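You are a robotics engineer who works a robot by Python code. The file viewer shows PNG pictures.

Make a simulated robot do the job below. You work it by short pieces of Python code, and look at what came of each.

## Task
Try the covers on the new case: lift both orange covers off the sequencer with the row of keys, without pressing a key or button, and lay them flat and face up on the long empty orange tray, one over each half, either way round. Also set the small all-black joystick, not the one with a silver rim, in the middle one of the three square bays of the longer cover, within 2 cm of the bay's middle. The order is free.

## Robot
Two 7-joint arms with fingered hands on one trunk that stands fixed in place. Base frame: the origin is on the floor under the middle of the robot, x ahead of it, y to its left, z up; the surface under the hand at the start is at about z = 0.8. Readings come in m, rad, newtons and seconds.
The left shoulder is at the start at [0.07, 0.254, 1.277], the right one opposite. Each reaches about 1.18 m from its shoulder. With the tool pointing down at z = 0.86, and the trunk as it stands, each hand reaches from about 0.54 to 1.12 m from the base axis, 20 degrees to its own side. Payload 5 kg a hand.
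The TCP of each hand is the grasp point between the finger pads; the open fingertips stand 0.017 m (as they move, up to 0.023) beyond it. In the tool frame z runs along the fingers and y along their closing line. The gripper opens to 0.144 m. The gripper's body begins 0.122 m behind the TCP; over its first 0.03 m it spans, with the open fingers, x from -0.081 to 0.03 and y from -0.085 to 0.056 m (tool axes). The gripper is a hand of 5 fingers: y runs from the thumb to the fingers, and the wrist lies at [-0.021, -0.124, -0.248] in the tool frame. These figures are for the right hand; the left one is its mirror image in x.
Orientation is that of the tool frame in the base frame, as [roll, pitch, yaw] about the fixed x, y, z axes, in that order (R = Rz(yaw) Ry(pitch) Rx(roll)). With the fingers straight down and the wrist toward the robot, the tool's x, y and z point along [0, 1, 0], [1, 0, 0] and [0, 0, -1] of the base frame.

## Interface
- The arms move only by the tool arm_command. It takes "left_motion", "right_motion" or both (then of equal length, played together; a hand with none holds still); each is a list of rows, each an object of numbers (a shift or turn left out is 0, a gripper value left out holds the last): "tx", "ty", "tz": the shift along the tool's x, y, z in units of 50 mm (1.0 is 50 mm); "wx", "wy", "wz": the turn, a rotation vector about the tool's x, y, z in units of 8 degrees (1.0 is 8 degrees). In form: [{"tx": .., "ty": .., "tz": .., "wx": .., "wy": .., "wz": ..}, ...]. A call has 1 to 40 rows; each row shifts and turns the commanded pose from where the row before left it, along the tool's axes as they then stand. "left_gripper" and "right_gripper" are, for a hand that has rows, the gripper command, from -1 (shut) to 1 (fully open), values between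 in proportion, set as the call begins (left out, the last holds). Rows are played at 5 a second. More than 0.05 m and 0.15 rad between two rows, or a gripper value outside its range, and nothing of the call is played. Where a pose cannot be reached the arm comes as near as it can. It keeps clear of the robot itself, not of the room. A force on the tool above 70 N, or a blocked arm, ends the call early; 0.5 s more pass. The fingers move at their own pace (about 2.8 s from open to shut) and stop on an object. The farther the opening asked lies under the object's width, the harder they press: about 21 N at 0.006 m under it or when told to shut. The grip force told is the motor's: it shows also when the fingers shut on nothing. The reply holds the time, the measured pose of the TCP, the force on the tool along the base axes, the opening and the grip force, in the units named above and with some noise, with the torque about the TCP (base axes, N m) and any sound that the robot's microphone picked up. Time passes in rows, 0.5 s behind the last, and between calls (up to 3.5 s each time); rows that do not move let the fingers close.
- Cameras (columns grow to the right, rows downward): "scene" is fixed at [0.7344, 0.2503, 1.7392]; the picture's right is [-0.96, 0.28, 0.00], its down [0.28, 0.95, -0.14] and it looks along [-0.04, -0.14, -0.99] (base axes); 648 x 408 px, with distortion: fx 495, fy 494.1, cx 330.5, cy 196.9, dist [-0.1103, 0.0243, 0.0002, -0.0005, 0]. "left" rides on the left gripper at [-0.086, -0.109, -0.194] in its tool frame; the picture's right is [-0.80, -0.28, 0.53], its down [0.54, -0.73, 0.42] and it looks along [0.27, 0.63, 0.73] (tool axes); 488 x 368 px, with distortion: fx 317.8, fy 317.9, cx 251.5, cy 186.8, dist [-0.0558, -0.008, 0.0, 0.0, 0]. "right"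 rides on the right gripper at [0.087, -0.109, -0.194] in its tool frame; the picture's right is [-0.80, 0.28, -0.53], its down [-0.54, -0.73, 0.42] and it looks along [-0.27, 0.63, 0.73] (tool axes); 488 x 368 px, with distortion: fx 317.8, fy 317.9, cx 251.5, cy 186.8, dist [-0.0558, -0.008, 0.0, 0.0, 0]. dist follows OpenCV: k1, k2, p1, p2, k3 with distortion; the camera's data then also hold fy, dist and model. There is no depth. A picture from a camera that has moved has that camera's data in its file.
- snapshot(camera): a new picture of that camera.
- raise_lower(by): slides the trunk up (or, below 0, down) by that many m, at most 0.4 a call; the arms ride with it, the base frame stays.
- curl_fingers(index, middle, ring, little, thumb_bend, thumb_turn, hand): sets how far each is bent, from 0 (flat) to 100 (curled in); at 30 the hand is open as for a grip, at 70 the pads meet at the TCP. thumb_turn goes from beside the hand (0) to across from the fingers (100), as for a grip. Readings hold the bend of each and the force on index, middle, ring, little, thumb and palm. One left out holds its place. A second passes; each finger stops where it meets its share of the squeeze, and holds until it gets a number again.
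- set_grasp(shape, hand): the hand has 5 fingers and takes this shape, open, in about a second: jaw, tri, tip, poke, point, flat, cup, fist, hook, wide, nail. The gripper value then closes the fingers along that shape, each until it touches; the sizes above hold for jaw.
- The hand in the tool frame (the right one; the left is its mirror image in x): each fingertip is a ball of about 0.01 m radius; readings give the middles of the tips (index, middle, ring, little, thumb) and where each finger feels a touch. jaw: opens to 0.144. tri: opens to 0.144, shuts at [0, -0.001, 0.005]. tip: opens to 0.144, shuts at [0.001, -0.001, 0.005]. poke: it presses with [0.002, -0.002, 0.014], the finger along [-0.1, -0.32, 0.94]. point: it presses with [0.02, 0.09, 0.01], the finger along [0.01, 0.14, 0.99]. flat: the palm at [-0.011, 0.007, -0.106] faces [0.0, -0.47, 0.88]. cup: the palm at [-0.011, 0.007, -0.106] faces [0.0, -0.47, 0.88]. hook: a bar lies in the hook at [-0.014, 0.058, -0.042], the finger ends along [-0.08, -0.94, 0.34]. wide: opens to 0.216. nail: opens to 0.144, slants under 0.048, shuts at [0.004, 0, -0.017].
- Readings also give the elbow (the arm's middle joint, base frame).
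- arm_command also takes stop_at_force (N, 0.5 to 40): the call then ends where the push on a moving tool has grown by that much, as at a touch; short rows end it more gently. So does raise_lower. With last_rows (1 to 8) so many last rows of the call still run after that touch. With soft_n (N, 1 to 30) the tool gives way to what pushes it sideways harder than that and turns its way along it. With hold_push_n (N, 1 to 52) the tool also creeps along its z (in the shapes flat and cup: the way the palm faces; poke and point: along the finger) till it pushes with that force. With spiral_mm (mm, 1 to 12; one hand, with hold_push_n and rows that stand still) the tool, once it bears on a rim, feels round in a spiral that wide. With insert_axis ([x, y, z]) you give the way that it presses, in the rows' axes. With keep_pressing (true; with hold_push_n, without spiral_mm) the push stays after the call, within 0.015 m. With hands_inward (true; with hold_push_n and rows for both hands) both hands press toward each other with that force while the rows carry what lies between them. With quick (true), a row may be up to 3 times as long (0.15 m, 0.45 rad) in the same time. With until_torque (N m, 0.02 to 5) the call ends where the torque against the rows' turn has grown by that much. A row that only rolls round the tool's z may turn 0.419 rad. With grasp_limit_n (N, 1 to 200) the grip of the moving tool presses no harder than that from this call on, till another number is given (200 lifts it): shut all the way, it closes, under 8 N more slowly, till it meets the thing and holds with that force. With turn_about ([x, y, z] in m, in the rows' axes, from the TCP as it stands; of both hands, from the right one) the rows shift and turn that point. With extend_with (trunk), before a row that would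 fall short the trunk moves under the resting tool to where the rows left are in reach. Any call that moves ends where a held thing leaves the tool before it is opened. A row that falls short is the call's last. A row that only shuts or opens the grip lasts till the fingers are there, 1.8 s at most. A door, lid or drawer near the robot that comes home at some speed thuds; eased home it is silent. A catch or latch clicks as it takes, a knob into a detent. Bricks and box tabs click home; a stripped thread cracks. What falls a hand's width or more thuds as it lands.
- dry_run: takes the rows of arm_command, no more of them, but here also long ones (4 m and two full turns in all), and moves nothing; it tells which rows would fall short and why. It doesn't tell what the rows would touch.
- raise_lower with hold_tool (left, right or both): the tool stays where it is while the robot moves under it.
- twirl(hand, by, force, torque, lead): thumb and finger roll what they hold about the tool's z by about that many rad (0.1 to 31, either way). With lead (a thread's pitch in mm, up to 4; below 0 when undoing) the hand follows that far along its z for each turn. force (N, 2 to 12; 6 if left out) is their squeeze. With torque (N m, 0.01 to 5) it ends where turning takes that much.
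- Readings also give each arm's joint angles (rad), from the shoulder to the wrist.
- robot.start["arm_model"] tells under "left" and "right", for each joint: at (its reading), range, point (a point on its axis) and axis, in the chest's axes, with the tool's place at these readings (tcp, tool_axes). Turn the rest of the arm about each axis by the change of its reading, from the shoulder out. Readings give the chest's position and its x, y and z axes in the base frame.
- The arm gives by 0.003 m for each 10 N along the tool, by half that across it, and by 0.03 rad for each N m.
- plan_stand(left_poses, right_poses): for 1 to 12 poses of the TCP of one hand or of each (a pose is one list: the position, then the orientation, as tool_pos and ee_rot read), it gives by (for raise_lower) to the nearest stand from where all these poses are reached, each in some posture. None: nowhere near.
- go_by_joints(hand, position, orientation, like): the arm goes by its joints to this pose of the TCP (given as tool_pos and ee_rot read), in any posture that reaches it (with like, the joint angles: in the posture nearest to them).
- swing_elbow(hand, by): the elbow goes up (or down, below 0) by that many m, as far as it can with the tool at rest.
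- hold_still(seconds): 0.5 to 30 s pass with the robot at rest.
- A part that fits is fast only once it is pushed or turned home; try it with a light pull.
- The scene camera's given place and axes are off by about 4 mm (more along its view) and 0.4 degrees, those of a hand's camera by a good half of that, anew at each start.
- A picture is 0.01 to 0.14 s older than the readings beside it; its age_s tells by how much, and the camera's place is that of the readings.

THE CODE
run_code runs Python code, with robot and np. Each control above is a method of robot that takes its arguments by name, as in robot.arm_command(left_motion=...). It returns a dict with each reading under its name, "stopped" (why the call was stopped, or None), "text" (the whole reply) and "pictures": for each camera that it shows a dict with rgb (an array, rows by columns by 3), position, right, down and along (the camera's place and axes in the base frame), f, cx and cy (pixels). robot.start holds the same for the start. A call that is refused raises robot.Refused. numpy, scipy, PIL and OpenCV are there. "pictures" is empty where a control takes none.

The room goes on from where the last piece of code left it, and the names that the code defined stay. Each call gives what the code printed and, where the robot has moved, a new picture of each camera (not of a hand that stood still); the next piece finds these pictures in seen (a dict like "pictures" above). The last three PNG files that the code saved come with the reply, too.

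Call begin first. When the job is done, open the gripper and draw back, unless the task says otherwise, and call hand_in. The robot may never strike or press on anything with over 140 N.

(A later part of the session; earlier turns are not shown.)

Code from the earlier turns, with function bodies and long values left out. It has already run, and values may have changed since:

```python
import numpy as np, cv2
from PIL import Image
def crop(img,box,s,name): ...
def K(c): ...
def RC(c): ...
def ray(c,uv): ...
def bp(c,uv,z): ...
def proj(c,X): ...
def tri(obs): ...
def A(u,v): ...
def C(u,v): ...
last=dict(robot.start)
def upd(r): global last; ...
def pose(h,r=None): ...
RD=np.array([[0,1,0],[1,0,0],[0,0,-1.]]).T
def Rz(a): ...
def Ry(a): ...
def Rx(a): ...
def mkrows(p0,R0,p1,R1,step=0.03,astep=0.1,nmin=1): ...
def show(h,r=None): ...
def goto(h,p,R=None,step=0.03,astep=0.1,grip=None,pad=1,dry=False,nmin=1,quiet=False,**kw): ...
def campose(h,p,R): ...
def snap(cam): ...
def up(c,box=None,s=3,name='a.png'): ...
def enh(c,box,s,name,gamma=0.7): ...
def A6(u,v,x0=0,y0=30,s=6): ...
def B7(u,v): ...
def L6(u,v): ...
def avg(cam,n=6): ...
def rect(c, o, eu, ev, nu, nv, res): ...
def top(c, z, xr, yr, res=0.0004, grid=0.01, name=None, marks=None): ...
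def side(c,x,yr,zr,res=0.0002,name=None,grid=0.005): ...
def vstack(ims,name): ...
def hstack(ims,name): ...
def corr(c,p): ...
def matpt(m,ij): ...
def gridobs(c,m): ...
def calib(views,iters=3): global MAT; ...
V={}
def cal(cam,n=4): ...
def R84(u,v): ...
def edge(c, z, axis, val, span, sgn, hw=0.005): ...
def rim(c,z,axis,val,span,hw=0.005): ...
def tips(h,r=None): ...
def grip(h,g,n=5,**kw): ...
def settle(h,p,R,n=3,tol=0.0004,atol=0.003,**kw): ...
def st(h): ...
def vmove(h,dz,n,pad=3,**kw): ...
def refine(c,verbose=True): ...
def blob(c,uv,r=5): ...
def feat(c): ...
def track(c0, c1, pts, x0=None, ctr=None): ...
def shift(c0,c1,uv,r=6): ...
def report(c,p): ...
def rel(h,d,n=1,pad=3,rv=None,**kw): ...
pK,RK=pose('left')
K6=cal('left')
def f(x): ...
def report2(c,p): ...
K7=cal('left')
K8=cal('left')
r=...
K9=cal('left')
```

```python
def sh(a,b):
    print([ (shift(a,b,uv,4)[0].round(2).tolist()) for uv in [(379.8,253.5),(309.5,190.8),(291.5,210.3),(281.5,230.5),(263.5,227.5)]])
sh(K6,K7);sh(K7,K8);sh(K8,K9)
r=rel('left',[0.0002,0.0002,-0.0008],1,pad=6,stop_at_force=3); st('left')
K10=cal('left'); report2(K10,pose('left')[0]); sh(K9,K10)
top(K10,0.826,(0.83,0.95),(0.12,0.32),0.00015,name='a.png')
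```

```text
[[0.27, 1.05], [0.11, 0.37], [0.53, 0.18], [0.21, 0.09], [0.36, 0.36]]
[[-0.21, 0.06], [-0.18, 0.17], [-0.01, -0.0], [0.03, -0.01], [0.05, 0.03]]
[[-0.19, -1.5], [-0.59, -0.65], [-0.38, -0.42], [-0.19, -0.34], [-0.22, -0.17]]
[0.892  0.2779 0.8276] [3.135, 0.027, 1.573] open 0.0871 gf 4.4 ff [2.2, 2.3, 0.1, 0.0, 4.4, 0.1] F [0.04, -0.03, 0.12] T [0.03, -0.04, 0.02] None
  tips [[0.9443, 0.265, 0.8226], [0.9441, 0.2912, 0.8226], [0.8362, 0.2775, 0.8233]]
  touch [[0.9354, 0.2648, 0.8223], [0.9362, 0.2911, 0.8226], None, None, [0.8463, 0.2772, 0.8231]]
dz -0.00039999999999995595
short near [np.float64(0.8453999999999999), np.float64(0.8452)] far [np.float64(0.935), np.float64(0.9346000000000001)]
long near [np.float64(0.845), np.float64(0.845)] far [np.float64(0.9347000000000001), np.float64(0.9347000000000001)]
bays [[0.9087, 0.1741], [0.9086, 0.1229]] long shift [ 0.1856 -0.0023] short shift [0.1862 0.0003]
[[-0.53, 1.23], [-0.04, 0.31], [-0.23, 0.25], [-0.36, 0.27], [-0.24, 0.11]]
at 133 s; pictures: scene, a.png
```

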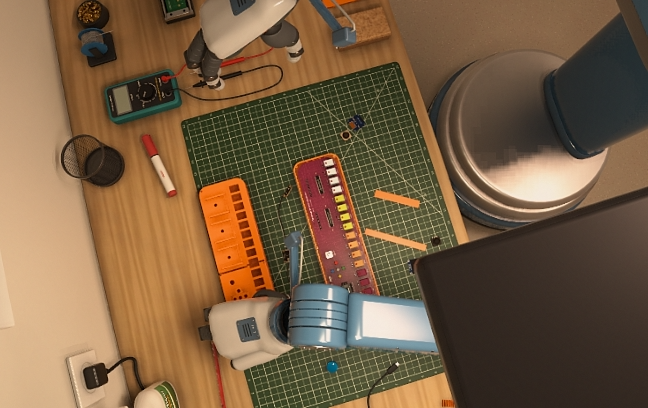

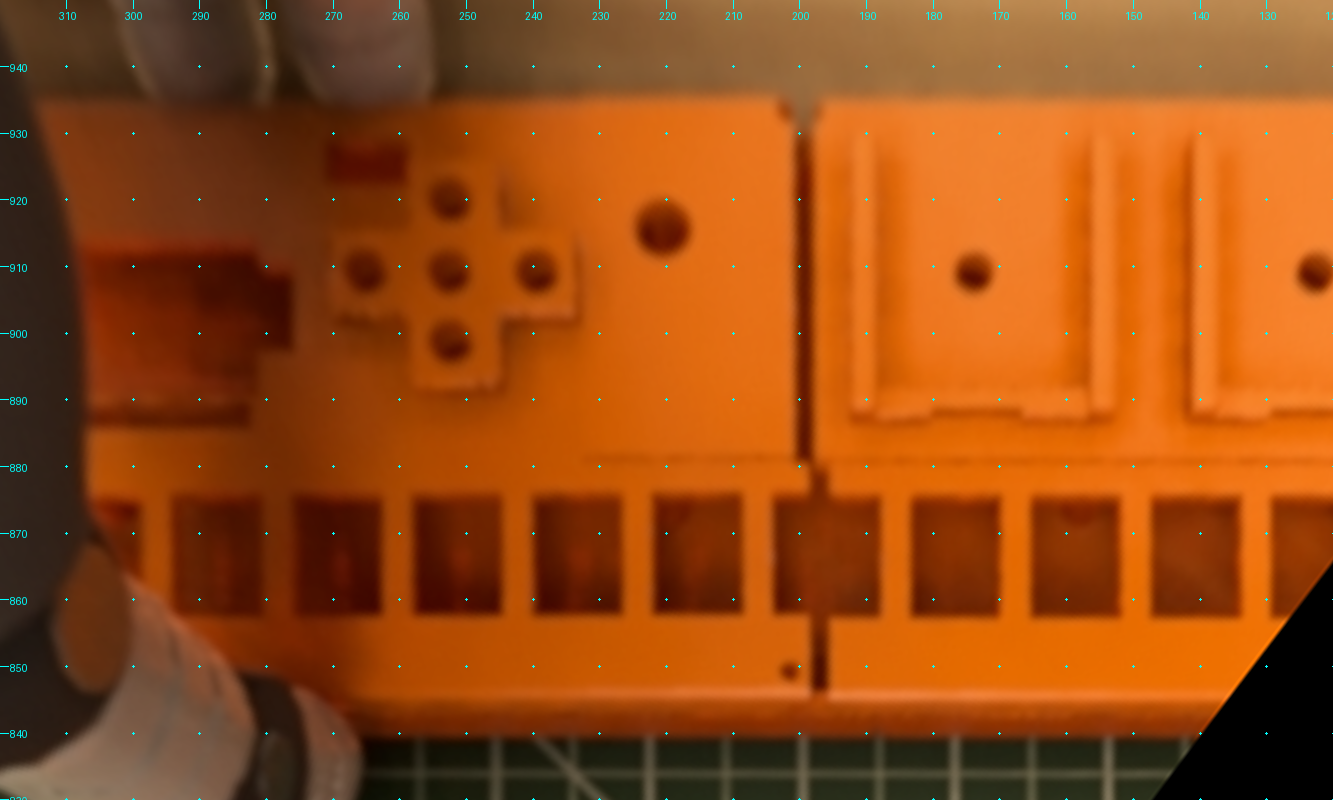

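```python
r=grip('left',0.5,5); st('left')
r=vmove('left',0.06,7,pad=1)
goto('left',[0.78,0.36,0.93],RD,pad=4)
K11=refine(cal('left')); Sx=cal('scene')
vstack([top(K11,0.826,(0.83,0.96),(0.02,0.37),0.00025),top(Sx,0.826,(0.83,0.96),(0.02,0.37),0.00025)],'a.png')
up(K11,(220,0,488,220),5,'b.png')
```

```text
[0.892  0.2778 0.8276] [3.135, 0.027, 1.573] open 0.1089 gf 0.1 ff [0.1, 0.0, 0.1, 0.0, 0.1, 0.0] F [0.09, 0.01, -0.18] T [-0.03, 0.01, 0.0] None
  tips [[0.9558, 0.2649, 0.8226], [0.957, 0.2891, 0.8228], [0.8262, 0.278, 0.8228]]
left pos [0.7797 0.3603 0.9313] rot [-3.141 -0.002  1.568] F [1.4, -0.4, -0.1] T [0.02, -0.01, 0.02] open 0.109 gf 0.1 ff [0.1, 0.0, 0.1, 0.0, 0.0, 0.0] stop None t 139.8
refine n 27 [ 0.1765 -0.0967  0.4937 -0.5021 -0.9964  0.5852] 0.40402073530316035
at 140 s; pictures: scene, left, a.png, b.png
```

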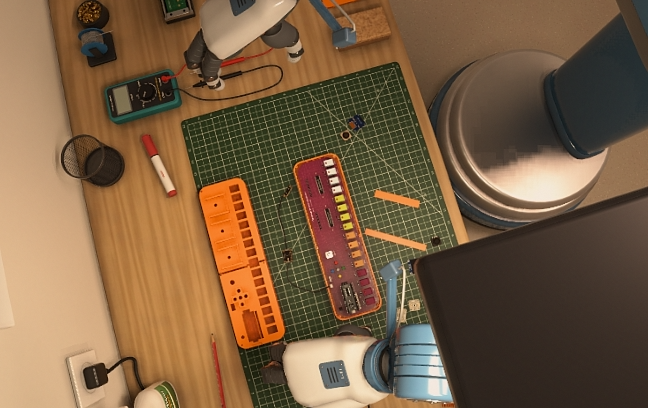

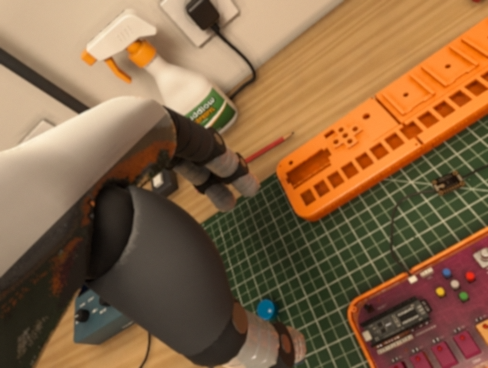

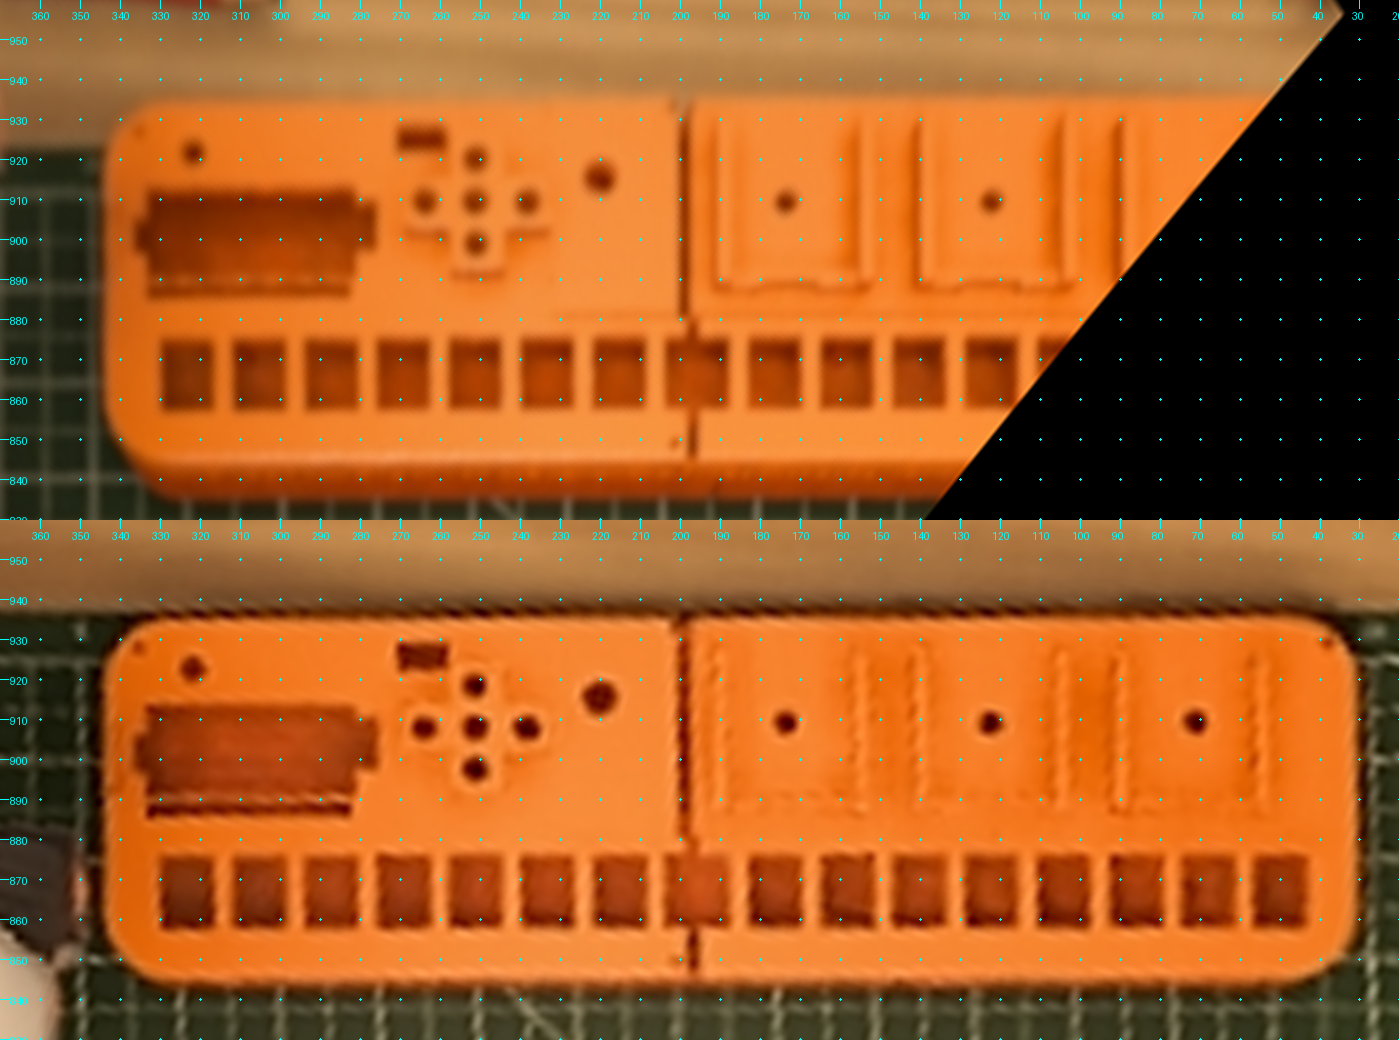

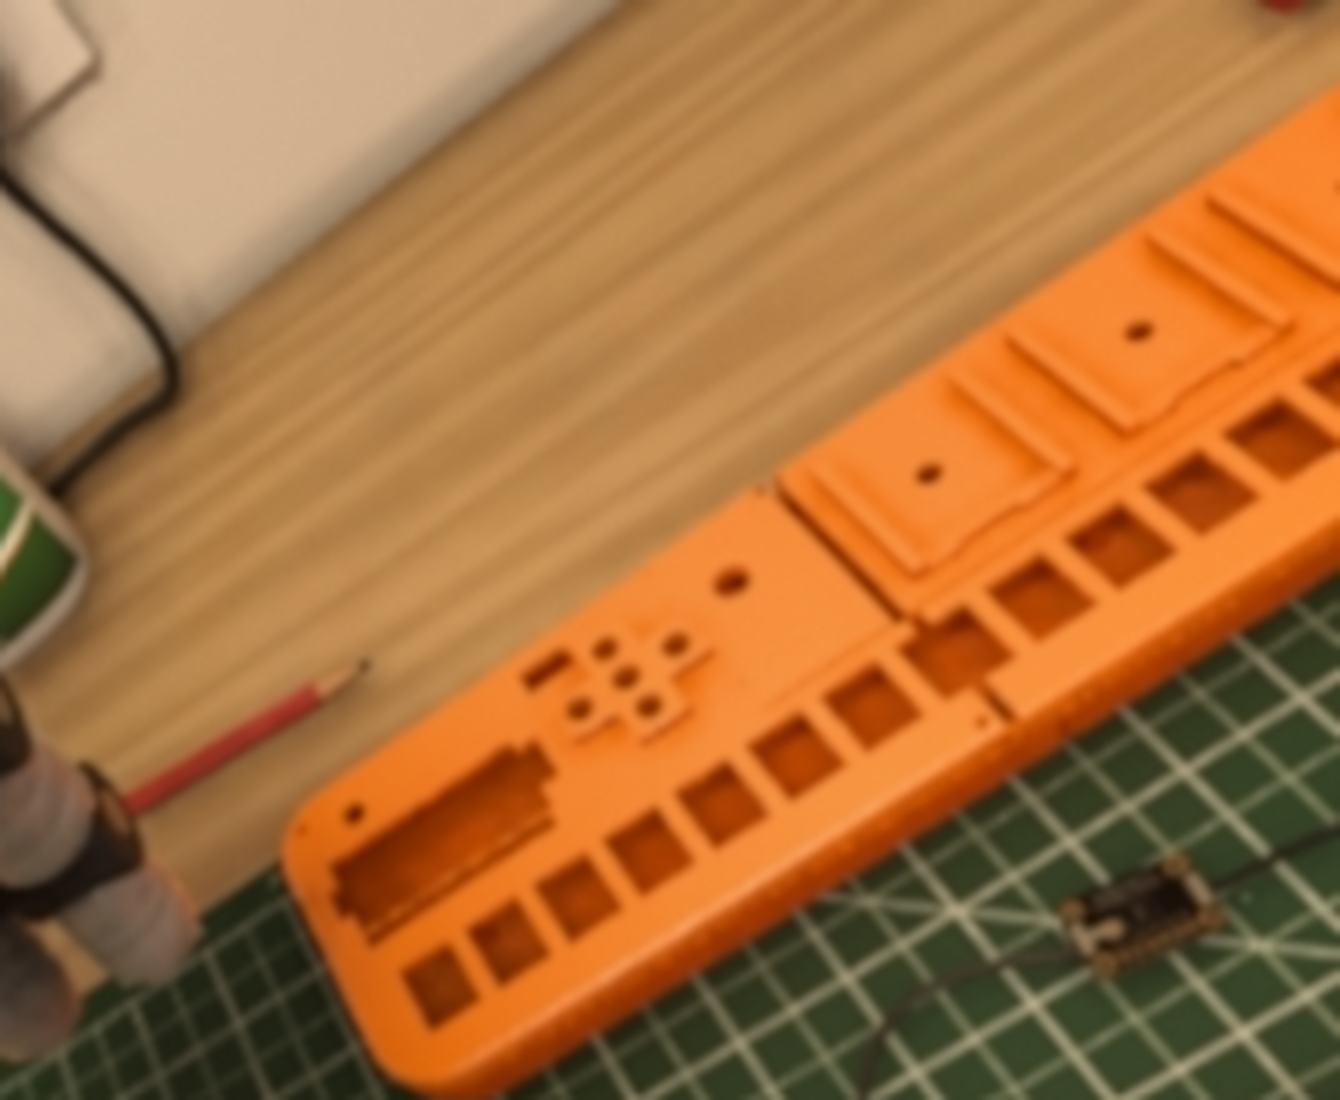

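```python
goto('left',[0.64,0.48,1.03],RD,pad=0)
goto('right',[0.55,0.19,0.90],RD,dry=True)
goto('right',[0.60,0.12,0.96],RD,pad=0)
goto('right',[0.535,0.20,0.865],RD,step=0.02,pad=4)
J1=refine(cal('right'))
print(last['right_elbow'],last['right_joint angles'])
goto('right',[0.56,0.20,0.885],Ry(-30)@RD,step=0.02,pad=4)
J2=refine(cal('right'))
def around(c,X,r=30,s=10):
    u,v=proj(c,X).round().astype(int)
    im=c['rgb'][max(v-r,0):v+r,max(u-r,0):u+r].astype(float)
    im=(255*(im/255)**0.6).astype(np.uint8)
    print('box',max(u-r,0),max(v-r,0))
    return Image.fromarray(im).resize((im.shape[1]*s,im.shape[0]*s),Image.BICUBIC)
hstack([around(c,[0.528,0.256,0.808],25,10) for c in (J1,J2,V['R5'])],'a.png')
```

```text
left pos [0.6399 0.4787 1.0312] rot [3.137 0.    1.566] F [-0.1, 0.5, -0.1] T [-0.04, 0.04, 0.02] open 0.109 gf 0.1 ff [0.1, 0.0, 0.0, 0.1, 0.0, 0.1] stop None t 141.7
every row is in reach
right fingertips at the last pose, as now bent (base frame): [[0.615, 0.201, 0.895], [0.615, 0.177, 0.896], [0.541, 0.154, 0.98], [0.54, 0.137, 0.989], [0.486, 0.189, 0.898]]
right pos [0.6017 0.1209 0.9622] rot [-3.139  0.004  1.57 ] F [0.9, -0.5, -0.5] T [-0.01, 0.01, 0.03] open 0.1093 gf 0.1 ff [0.0, 0.0, 0.0, 0.0, 0.0, 0.0] stop None t 144.2
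right pos [0.5327 0.1983 0.8651] rot [-3.139  0.002  1.57 ] F [0.3, -0.7, 0.5] T [0.03, -0.01, 0.01] open 0.1093 gf 0.1 ff [0.0, 0.0, 0.0, 0.0, 0.0, 0.0] stop None t 146.7
refine n 39 [-0.002   0.1419 -0.0942 -2.0505  0.4118 -0.1206] 0.3380189565653602
[0.4929, -0.2502, 1.0732] [1.121, 0.063, -1.569, 1.943, 0.496, -1.845, 1.716]
right pos [0.5601 0.2007 0.8864] rot [ 2.62  -0.005  1.578] F [0.0, -0.4, 0.3] T [0.03, 0.0, 0.01] open 0.1093 gf 0.2 ff [0.1, 0.1, 0.0, 0.0, 0.1, 0.1] stop None t 148.8
refine n 37 [-0.3679  0.3431  0.1744  0.8785 -0.1418 -0.1439] 0.47590293667026967
box 126 220
box 90 294
box 65 243
at 149 s; pictures: scene, right, left, a.png
```

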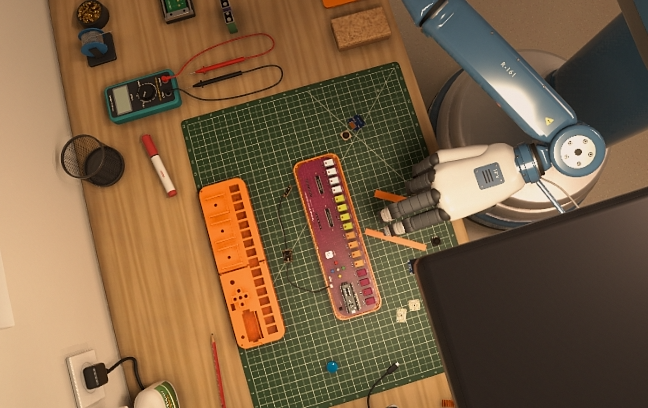

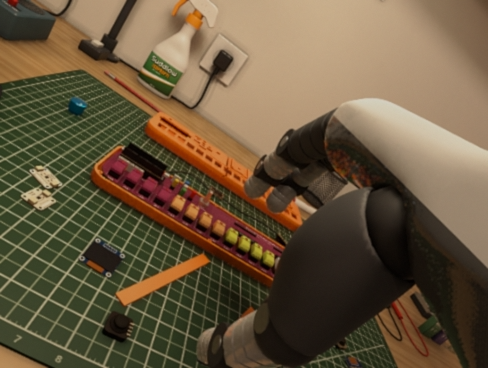

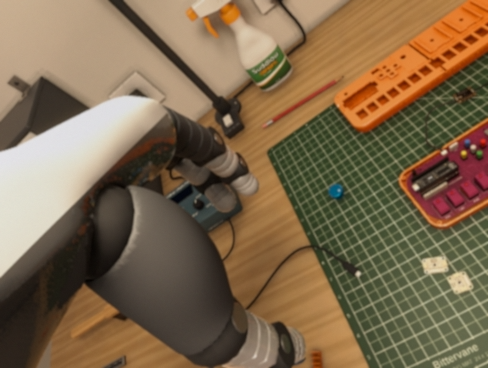

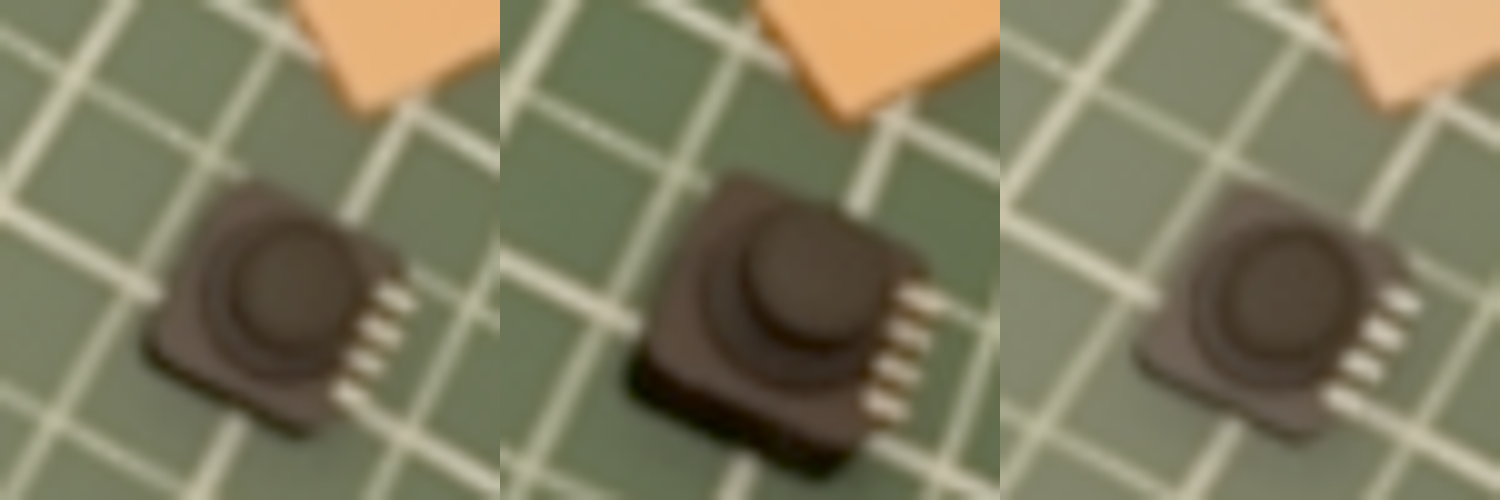

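```python
def q1(u,v): return A6(u,v,126,220,10)
def q2(u,v): return A6(u-500,v,90,294,10)
def q3(u,v): return A6(u-1000,v,65,243,10)
r5=V['R5']
print('knob',tri([(J1,q1(298,282)),(J2,q2(822,268)),(r5,q3(1295,290))]))
print('pin',tri([(J1,q1(396,296)),(J2,q2(918,297)),(r5,q3(1400,297))]))
print('pin',tri([(J1,q1(347,393)),(J2,q2(885,404)),(r5,q3(1342,398))]))
print('corner',tri([(J1,q1(248,180)),(J2,q2(738,176)),(r5,q3(1248,182))]))
def gam(c,g=0.6):
    o=dict(c);o['rgb']=(255*(c['rgb']/255.)**g).astype(np.uint8);return o
hstack([top(gam(c),0.8085,(0.505,0.56),(0.235,0.28),0.0001,0.005) for c in (J1,J2,V['S1'])],'a.png')
side(gam(J2),0.5185,(0.235,0.28),(0.798,0.835),0.00007,'b.png',0.002)
```

```text
knob (array([0.526 , 0.2522, 0.8124]), [array([0.4, 0.1]), array([-0.2,  0.1]), array([-0.2, -0.1])])
pin (array([0.5305, 0.2445, 0.8089]), [array([-0.1, -0. ]), array([0.1, 0. ]), array([ 0., -0.])])
pin (array([0.521 , 0.2442, 0.8095]), [array([0.2, 0.1]), array([-0.2, -0.1]), array([-0., -0.])])
corner (array([0.5327, 0.2597, 0.8091]), [array([-0., -0.]), array([-0.2, -0.2]), array([0.2, 0.2])])
at 149 s; pictures: a.png, b.png
```

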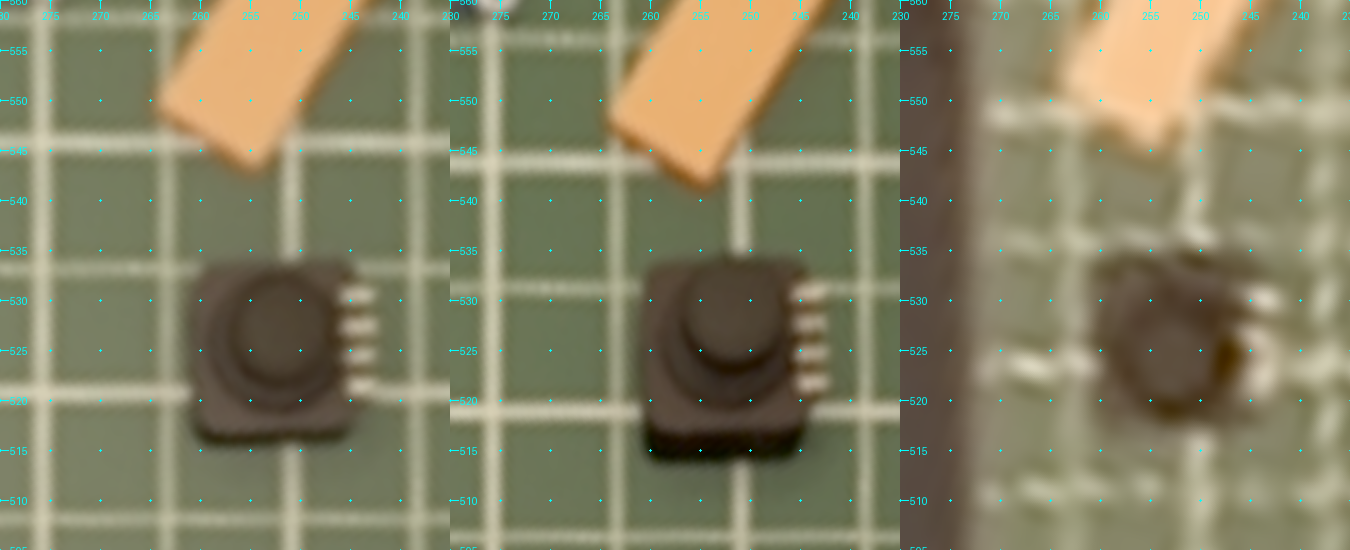

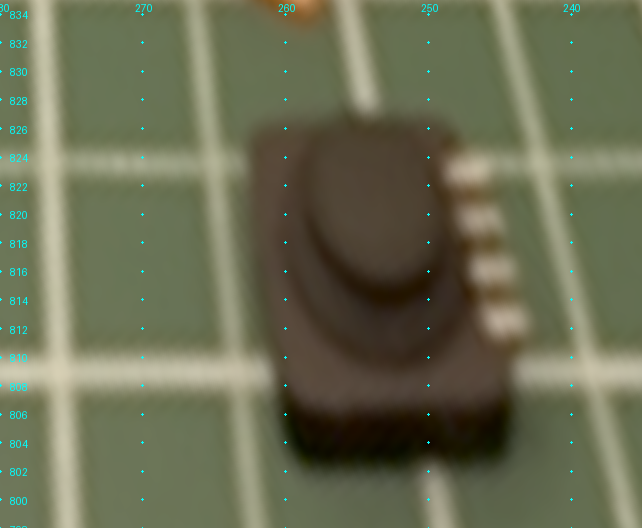

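```python
goto('right',[0.54,0.22,0.90],RD,step=0.02,pad=1)
r=upd(robot.set_grasp(shape='nail',hand='right'))
ims=[]
for g in (-0.35,-0.5,-0.6,-0.7,-0.78):
    r=grip('right',g,6,grasp_limit_n=5); print(g,r['right_opening'],r['right_bend']); print(np.array(r['right_fingertips'])[[0,1,4]].tolist())
    if g in(-0.35,-0.6,-0.78):
        c=snap('right'); ims.append(Image.fromarray(c['rgb'][150:340,170:330]).resize((480,570),Image.BICUBIC))
hstack(ims,'a.png')
print(r['text'])
```

```text
right pos [0.5419 0.2175 0.8977] rot [3.139 0.001 1.565] F [-0.3, -0.3, -0.5] T [-0.01, -0.02, -0.01] open 0.1093 gf 0.0 ff [0.0, 0.0, 0.0, 0.0, 0.0, 0.0] stop None t 151.4
-0.35 0.0484 [67.0, 93.0, 95.0, 96.0, 48.0, 100.0]
[[0.0018, 0.0343, -0.0159], [-0.0117, -0.0051, -0.0657], [0.0028, -0.0345, -0.0172]]
-0.5 0.036 [70.0, 93.0, 95.0, 96.0, 48.0, 100.0]
[[0.0032, 0.0279, -0.0156], [-0.0116, -0.0055, -0.067], [0.0017, -0.0294, -0.0182]]
-0.6 0.0286 [71.0, 93.0, 95.0, 96.0, 48.0, 100.0]
[[0.0034, 0.025, -0.0163], [-0.0124, -0.0055, -0.0666], [0.003, -0.0255, -0.0176]]
-0.7 0.0226 [72.0, 93.0, 95.0, 96.0, 50.0, 100.0]
[[0.0042, 0.022, -0.0163], [-0.0124, -0.0044, -0.067], [0.0032, -0.0225, -0.0158]]
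-0.78 0.0159 [73.0, 93.0, 95.0, 96.0, 51.0, 100.0]
[[0.0043, 0.0189, -0.0165], [-0.0124, -0.0044, -0.067], [0.003, -0.0196, -0.0169]]
clock: 163.3
left_tool_pos: [0.6401, 0.479, 1.031]
left_ee_rot: [-3.14, -0.001, 1.566]
left_force: [-0.3, 0.2, 0.5]
left_mean force: [-0.04, -0.13, -0.02]
left_ft_torque: [-0.01, 0.01, -0.02]
left_opening: 0.109
left_gripper_force: 0.0
left_shape: tri
left_bend: [40.0, 40.0, 95.0, 96.0, 40.0, 99.0]
left_finger forces: [0.1, 0.0, 0.1, 0.0, 0.1, 0.0]
left_fingertips: [[-0.0129, 0.0637, 0.0058], [0.0134, 0.0637, 0.0052], [0.0362, -0.0103, -0.0777], [0.0527, -0.0117, -0.088], [0.0005, -0.0658, 0.0044]]
left_joint angles: [0.304, 1.047, 0.028, 2.119, 0.967, -1.548, 0.449]
left_elbow: [0.1717, 0.6591, 1.0639]
right_tool_pos: [0.5416, 0.2197, 0.8981]
right_ee_rot: [3.139, 0.001, 1.565]
right_force: [1.2, 0.7, 0.5]
right_mean force: [-0.19, -0.23, 0.23]
right_ft_torque: [-0.01, 0.0, -0.01]
right_opening: 0.0159
right_gripper_force: 0.1
right_shape: nail
right_bend: [73.0, 93.0, 95.0, 96.0, 51.0, 100.0]
right_finger forces: [0.0, 0.0, 0.1, 0.0, 0.0, 0.0]
right_fingertips: [[0.0043, 0.0189, -0.0165], [-0.0124, -0.0044, -0.067], [-0.0351, -0.01, -0.0786], [-0.0516, -0.0104, -0.0868], [0.003, -0.0196, -0.0169]]
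right_joint angles: [1.152, 0.012, -1.524, 1.908, 0.525, -1.878, 1.696]
right_elbow: [0.4991, -0.2264, 1.0883]
right joints allow a turn about the tool's z of: [1.222, -4.538]
trunk travel left (down, up): [-0.375, 0.565]
chest position: [0.0061, 0.0047, 1.2776]
chest axes: [[1.0, 0.0, -0.0047], [0.0, 1.0, -0.0031], [0.0047, 0.0031, 1.0]]
at 163 s; pictures: scene, right, a.png
```

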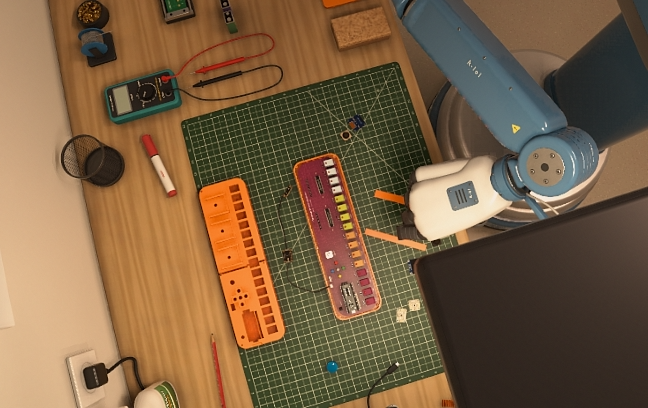

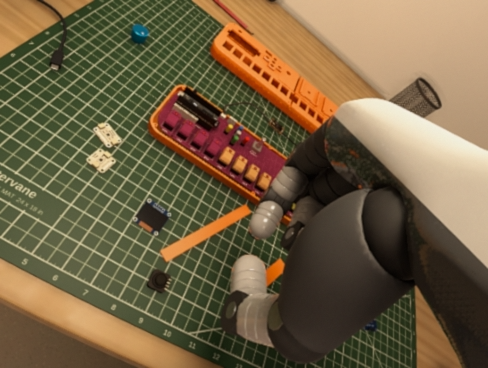

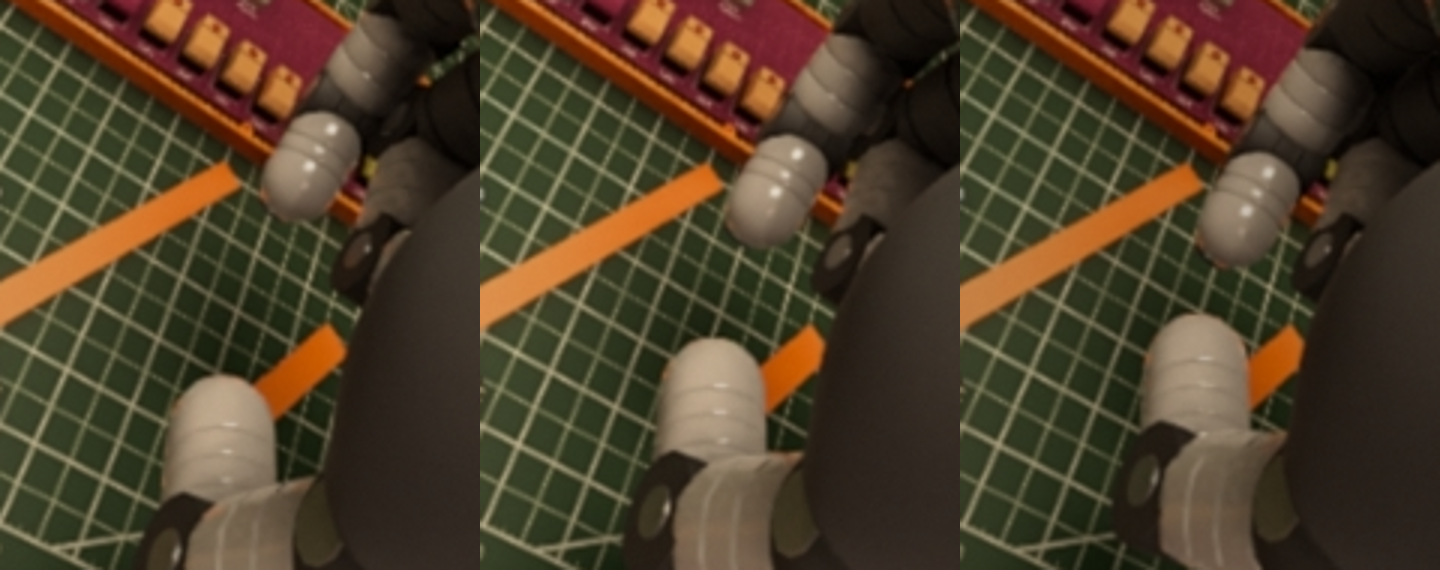

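```python
RJ=Rz(90)@RD
r=grip('right',-0.57,5,grasp_limit_n=5); print(r['right_opening'])
goto('right',[0.529,0.2526,0.87],RJ,dry=True)
goto('right',[0.529,0.2526,0.87],RJ,pad=2)
goto('right',[0.529,0.2526,0.825],RJ,step=0.01,pad=4); st('right')
print(last['right_elbow'],last['right_joint angles'])
J3=refine(cal('right'))
up(gam(J3),(190,170,330,340),7,'a.png')
top(gam(J3),0.8085,(0.49,0.56),(0.21,0.29),0.0001,0.005,'b.png')
```

```text
0.0271
every row is in reach
right fingertips at the last pose, as now bent (base frame): [[0.526, 0.278, 0.884], [0.541, 0.247, 0.936], [0.564, 0.242, 0.948], [0.58, 0.241, 0.956], [0.526, 0.225, 0.886]]
right pos [0.529  0.2533 0.8693] rot [ 3.139  0.005 -3.14 ] F [0.2, 0.2, 0.3] T [0.01, 0.01, 0.0] open 0.0273 gf 0.0 ff [0.1, 0.1, 0.0, 0.0, 0.1, 0.1] stop None t 168.8
right pos [0.5295 0.2528 0.8242] rot [-3.139  0.    -3.139] F [-0.4, -0.2, -0.5] T [0.0, 0.0, -0.01] open 0.0273 gf 0.1 ff [0.0, 0.0, 0.0, 0.1, 0.0, 0.0] stop None t 170.7
[0.5295 0.2528 0.8242] [-3.139, 0.0, -3.139] open 0.0273 gf 0.1 ff [0.0, 0.0, 0.0, 0.1, 0.0, 0.0] F [0.22, 0.14, -0.07] T [0.0, 0.0, -0.01] None
  tips [[0.5257, 0.2798, 0.8391], [0.5419, 0.2486, 0.8912], [0.527, 0.226, 0.8409]]
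[0.5191, -0.3005, 1.1435] [1.286, 0.178, -1.696, 1.723, 1.253, -0.799, 0.014]
refine n 3 [-0.0026  0.2006  0.003   2.434  -0.1292 -0.1952] 0.6843036961153605
at 171 s; pictures: scene, right, a.png, b.png
```

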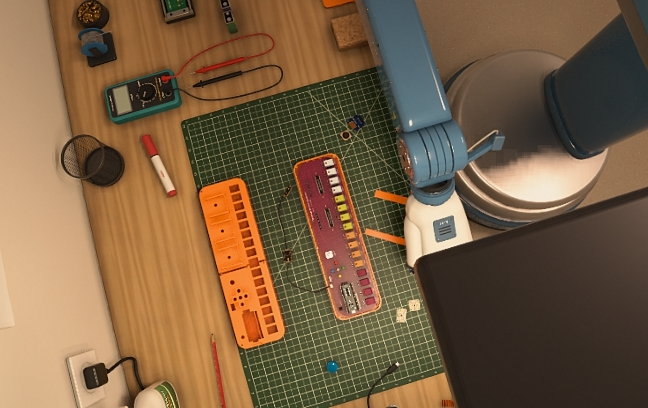

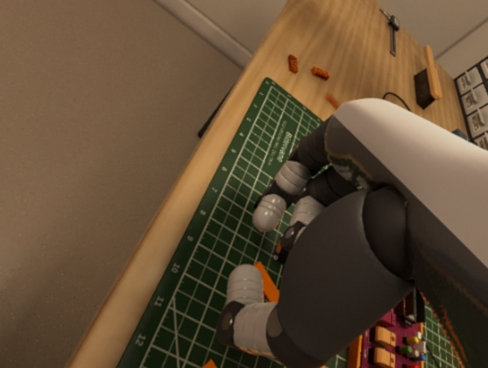

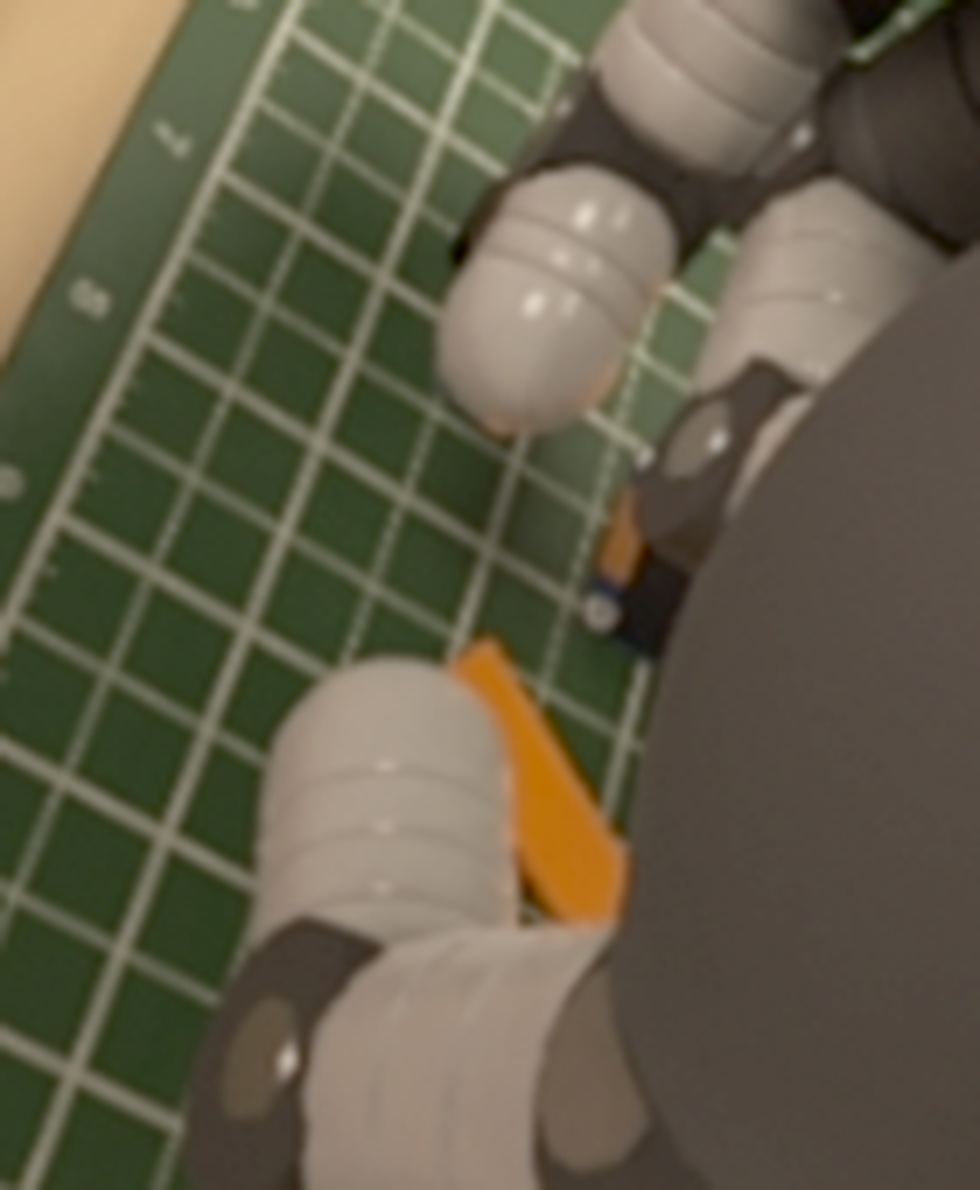

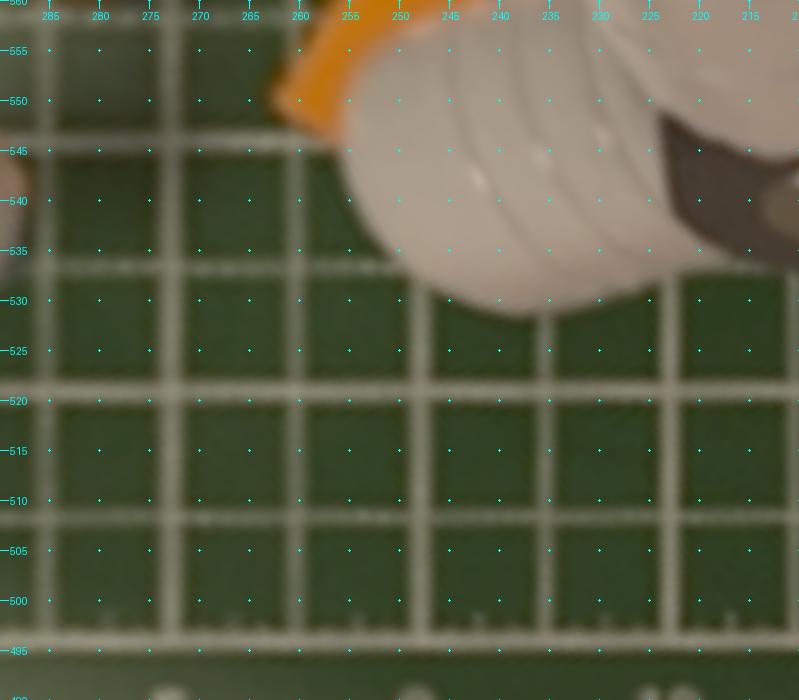

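```python
print(proj(J3,[0.5256,0.2526,0.808]))
print(last['text'])
goto('right',[0.529,0.2526,0.90],RJ,step=0.02,pad=3)
J4=cal('right')
goto('right',[0.60,0.15,0.93],RJ,step=0.02,pad=4)
J5=cal('right'); Sx=cal('scene')
hstack([Image.fromarray(gam(J4)['rgb']),Image.fromarray(gam(J5)['rgb'])],'a.png')
up(Sx,(330,150,480,330),6,'b.png')
```

```text
[231.4036 257.2181]
clock: 170.7
left_tool_pos: [0.6401, 0.479, 1.031]
left_ee_rot: [-3.14, -0.001, 1.566]
left_force: [0.9, 0.0, 1.0]
left_mean force: [-0.01, -0.02, 0.12]
left_ft_torque: [-0.01, 0.0, -0.02]
left_opening: 0.109
left_gripper_force: 0.1
left_shape: tri
left_bend: [40.0, 40.0, 95.0, 96.0, 40.0, 99.0]
left_finger forces: [0.1, 0.0, 0.0, 0.0, 0.0, 0.0]
left_fingertips: [[-0.0129, 0.0637, 0.0058], [0.0134, 0.0637, 0.0052], [0.0362, -0.0103, -0.0777], [0.0527, -0.0117, -0.088], [0.0005, -0.0658, 0.0044]]
left_joint angles: [0.302, 1.047, 0.03, 2.119, 0.969, -1.548, 0.449]
left_elbow: [0.1727, 0.6596, 1.0649]
right_tool_pos: [0.5295, 0.2528, 0.8242]
right_ee_rot: [-3.139, 0.0, -3.139]
right_force: [-0.4, -0.2, -0.5]
right_mean force: [0.22, 0.14, -0.07]
right_ft_torque: [0.0, 0.0, -0.01]
right_opening: 0.0273
right_gripper_force: 0.1
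right_shape: nail
right_bend: [71.0, 93.0, 95.0, 96.0, 48.0, 100.0]
right_finger forces: [0.0, 0.0, 0.0, 0.1, 0.0, 0.0]
right_fingertips: [[0.0037, 0.027, -0.015], [-0.0124, -0.0044, -0.067], [-0.0351, -0.01, -0.0786], [-0.0516, -0.0104, -0.0868], [0.0026, -0.0268, -0.0166]]
right_joint angles: [1.286, 0.178, -1.696, 1.723, 1.253, -0.799, 0.014]
right_elbow: [0.5191, -0.3005, 1.1435]
right joints allow a turn about the tool's z of: [2.793, -2.967]
trunk travel left (down, up): [-0.375, 0.565]
chest position: [0.0064, 0.0043, 1.2775]
chest axes: [[1.0, 0.0, -0.0049], [0.0, 1.0, -0.0028], [0.0049, 0.0028, 1.0]]
right pos [0.5293 0.2514 0.8991] rot [-3.139  0.    -3.139] F [-0.2, 0.6, -0.6] T [-0.02, -0.02, 0.02] open 0.0273 gf 0.0 ff [0.0, 0.0, 0.1, 0.1, 0.0, 0.0] stop None t 172.2
right pos [0.5986 0.1495 0.9315] rot [ 3.14  -0.005  3.138] F [-0.8, -0.1, 0.7] T [0.0, 0.02, -0.04] open 0.0273 gf 0.1 ff [0.0, 0.1, 0.0, 0.0, 0.1, 0.0] stop None t 174.5
at 175 s; pictures: scene, right, a.png, b.png
```

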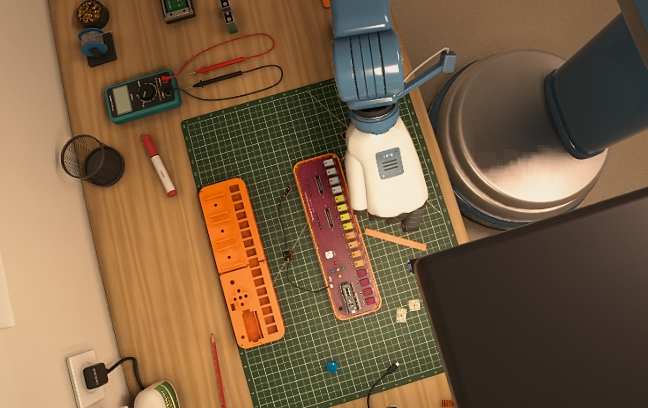

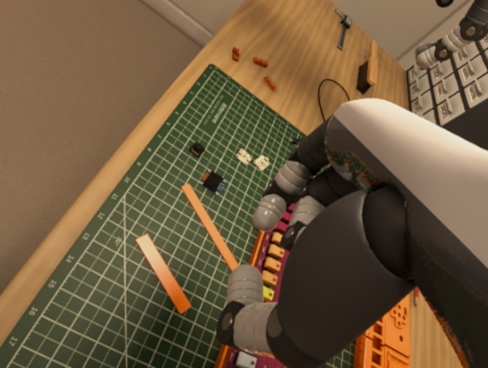

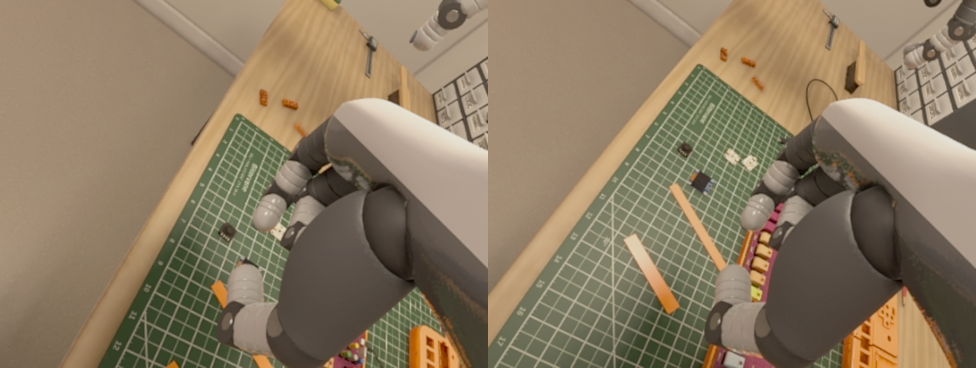

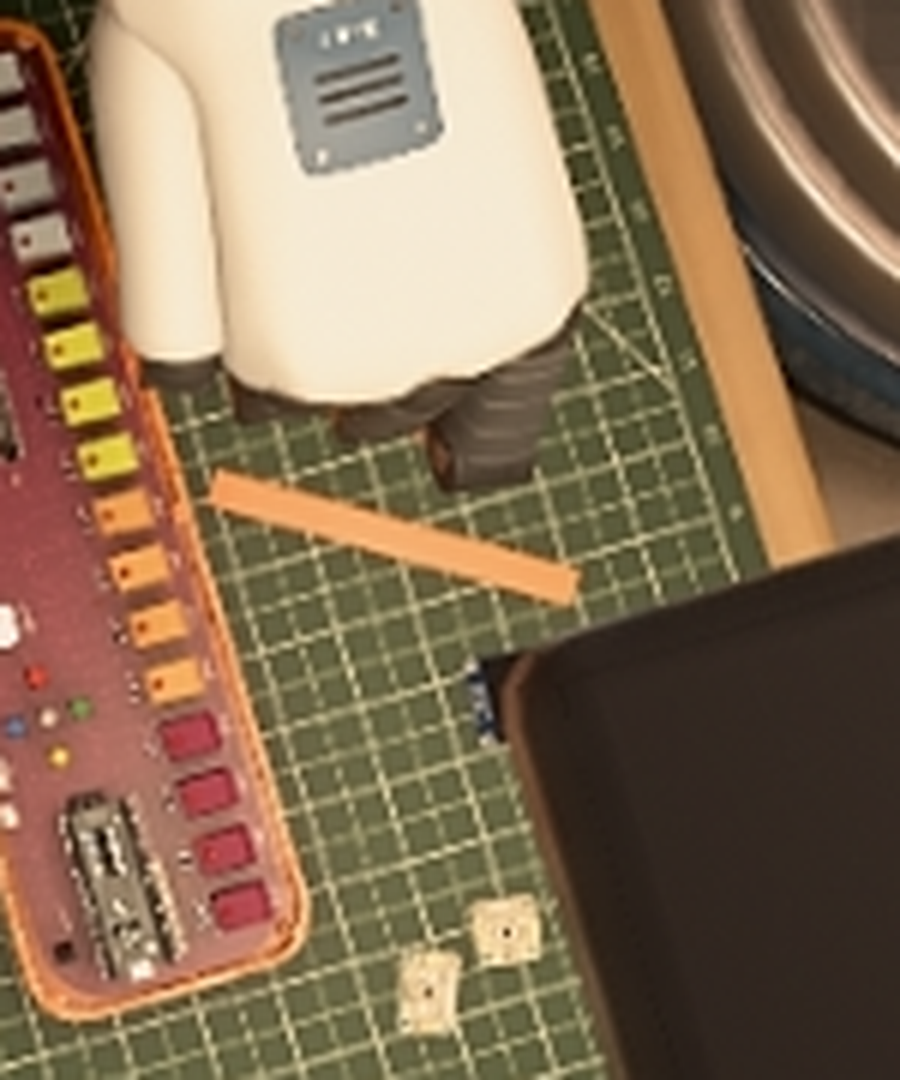

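```python
j4=refine(J4); j5=refine(J5)
print(bp(j4,(227,231),0.809),bp(j5,(196.5,149),0.809))
goto('right',[0.55,0.27,0.875],RD,step=0.02,dry=True)
goto('right',[0.55,0.27,0.93],Rz(20)@RD,step=0.02,pad=1)
goto('right',[0.55,0.27,0.87],Rz(20)@RD,step=0.02,pad=4)
J6=refine(cal('right'))
c0=bp(j4,(227,231),0.809)
hstack([top(gam(c),0.8085,(c0[0]-0.035,c0[0]+0.045),(c0[1]-0.03,c0[1]+0.03),0.00012,0.005) for c in (j4,j5,J6)],'a.png')
```

```text
refine n 10 [-0.0251  0.3635 -0.0295  1.8024  0.5576 -0.1343] 0.672438933165354
refine n 29 [-0.1478  0.2853 -0.4421  1.9609 -0.3162 -1.5658] 0.5801929388507345
[0.5373 0.315  0.809 ] [0.5379 0.3139 0.809 ]
every row is in reach
right fingertips at the last pose, as now bent (base frame): [[0.577, 0.273, 0.889], [0.546, 0.258, 0.941], [0.541, 0.235, 0.953], [0.54, 0.219, 0.961], [0.524, 0.273, 0.891]]
right pos [0.55   0.2686 0.9293] rot [ 3.141 -0.003  1.92 ] F [0.6, 0.1, -1.0] T [-0.02, -0.01, 0.0] open 0.0273 gf 0.1 ff [0.0, 0.0, 0.1, 0.0, 0.0, 0.1] stop None t 177.8
right pos [0.5497 0.272  0.8688] rot [-3.139 -0.003  1.921] F [-0.1, 0.4, -0.3] T [0.01, 0.0, -0.06] open 0.0273 gf 0.0 ff [0.0, 0.0, 0.0, 0.0, 0.0, 0.0] stop None t 179.2
refine n 67 [-0.3339  0.9251 -0.5559  1.2358  0.0701  0.0288] 0.5206259304204386
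at 179 s; pictures: scene, right, a.png
```

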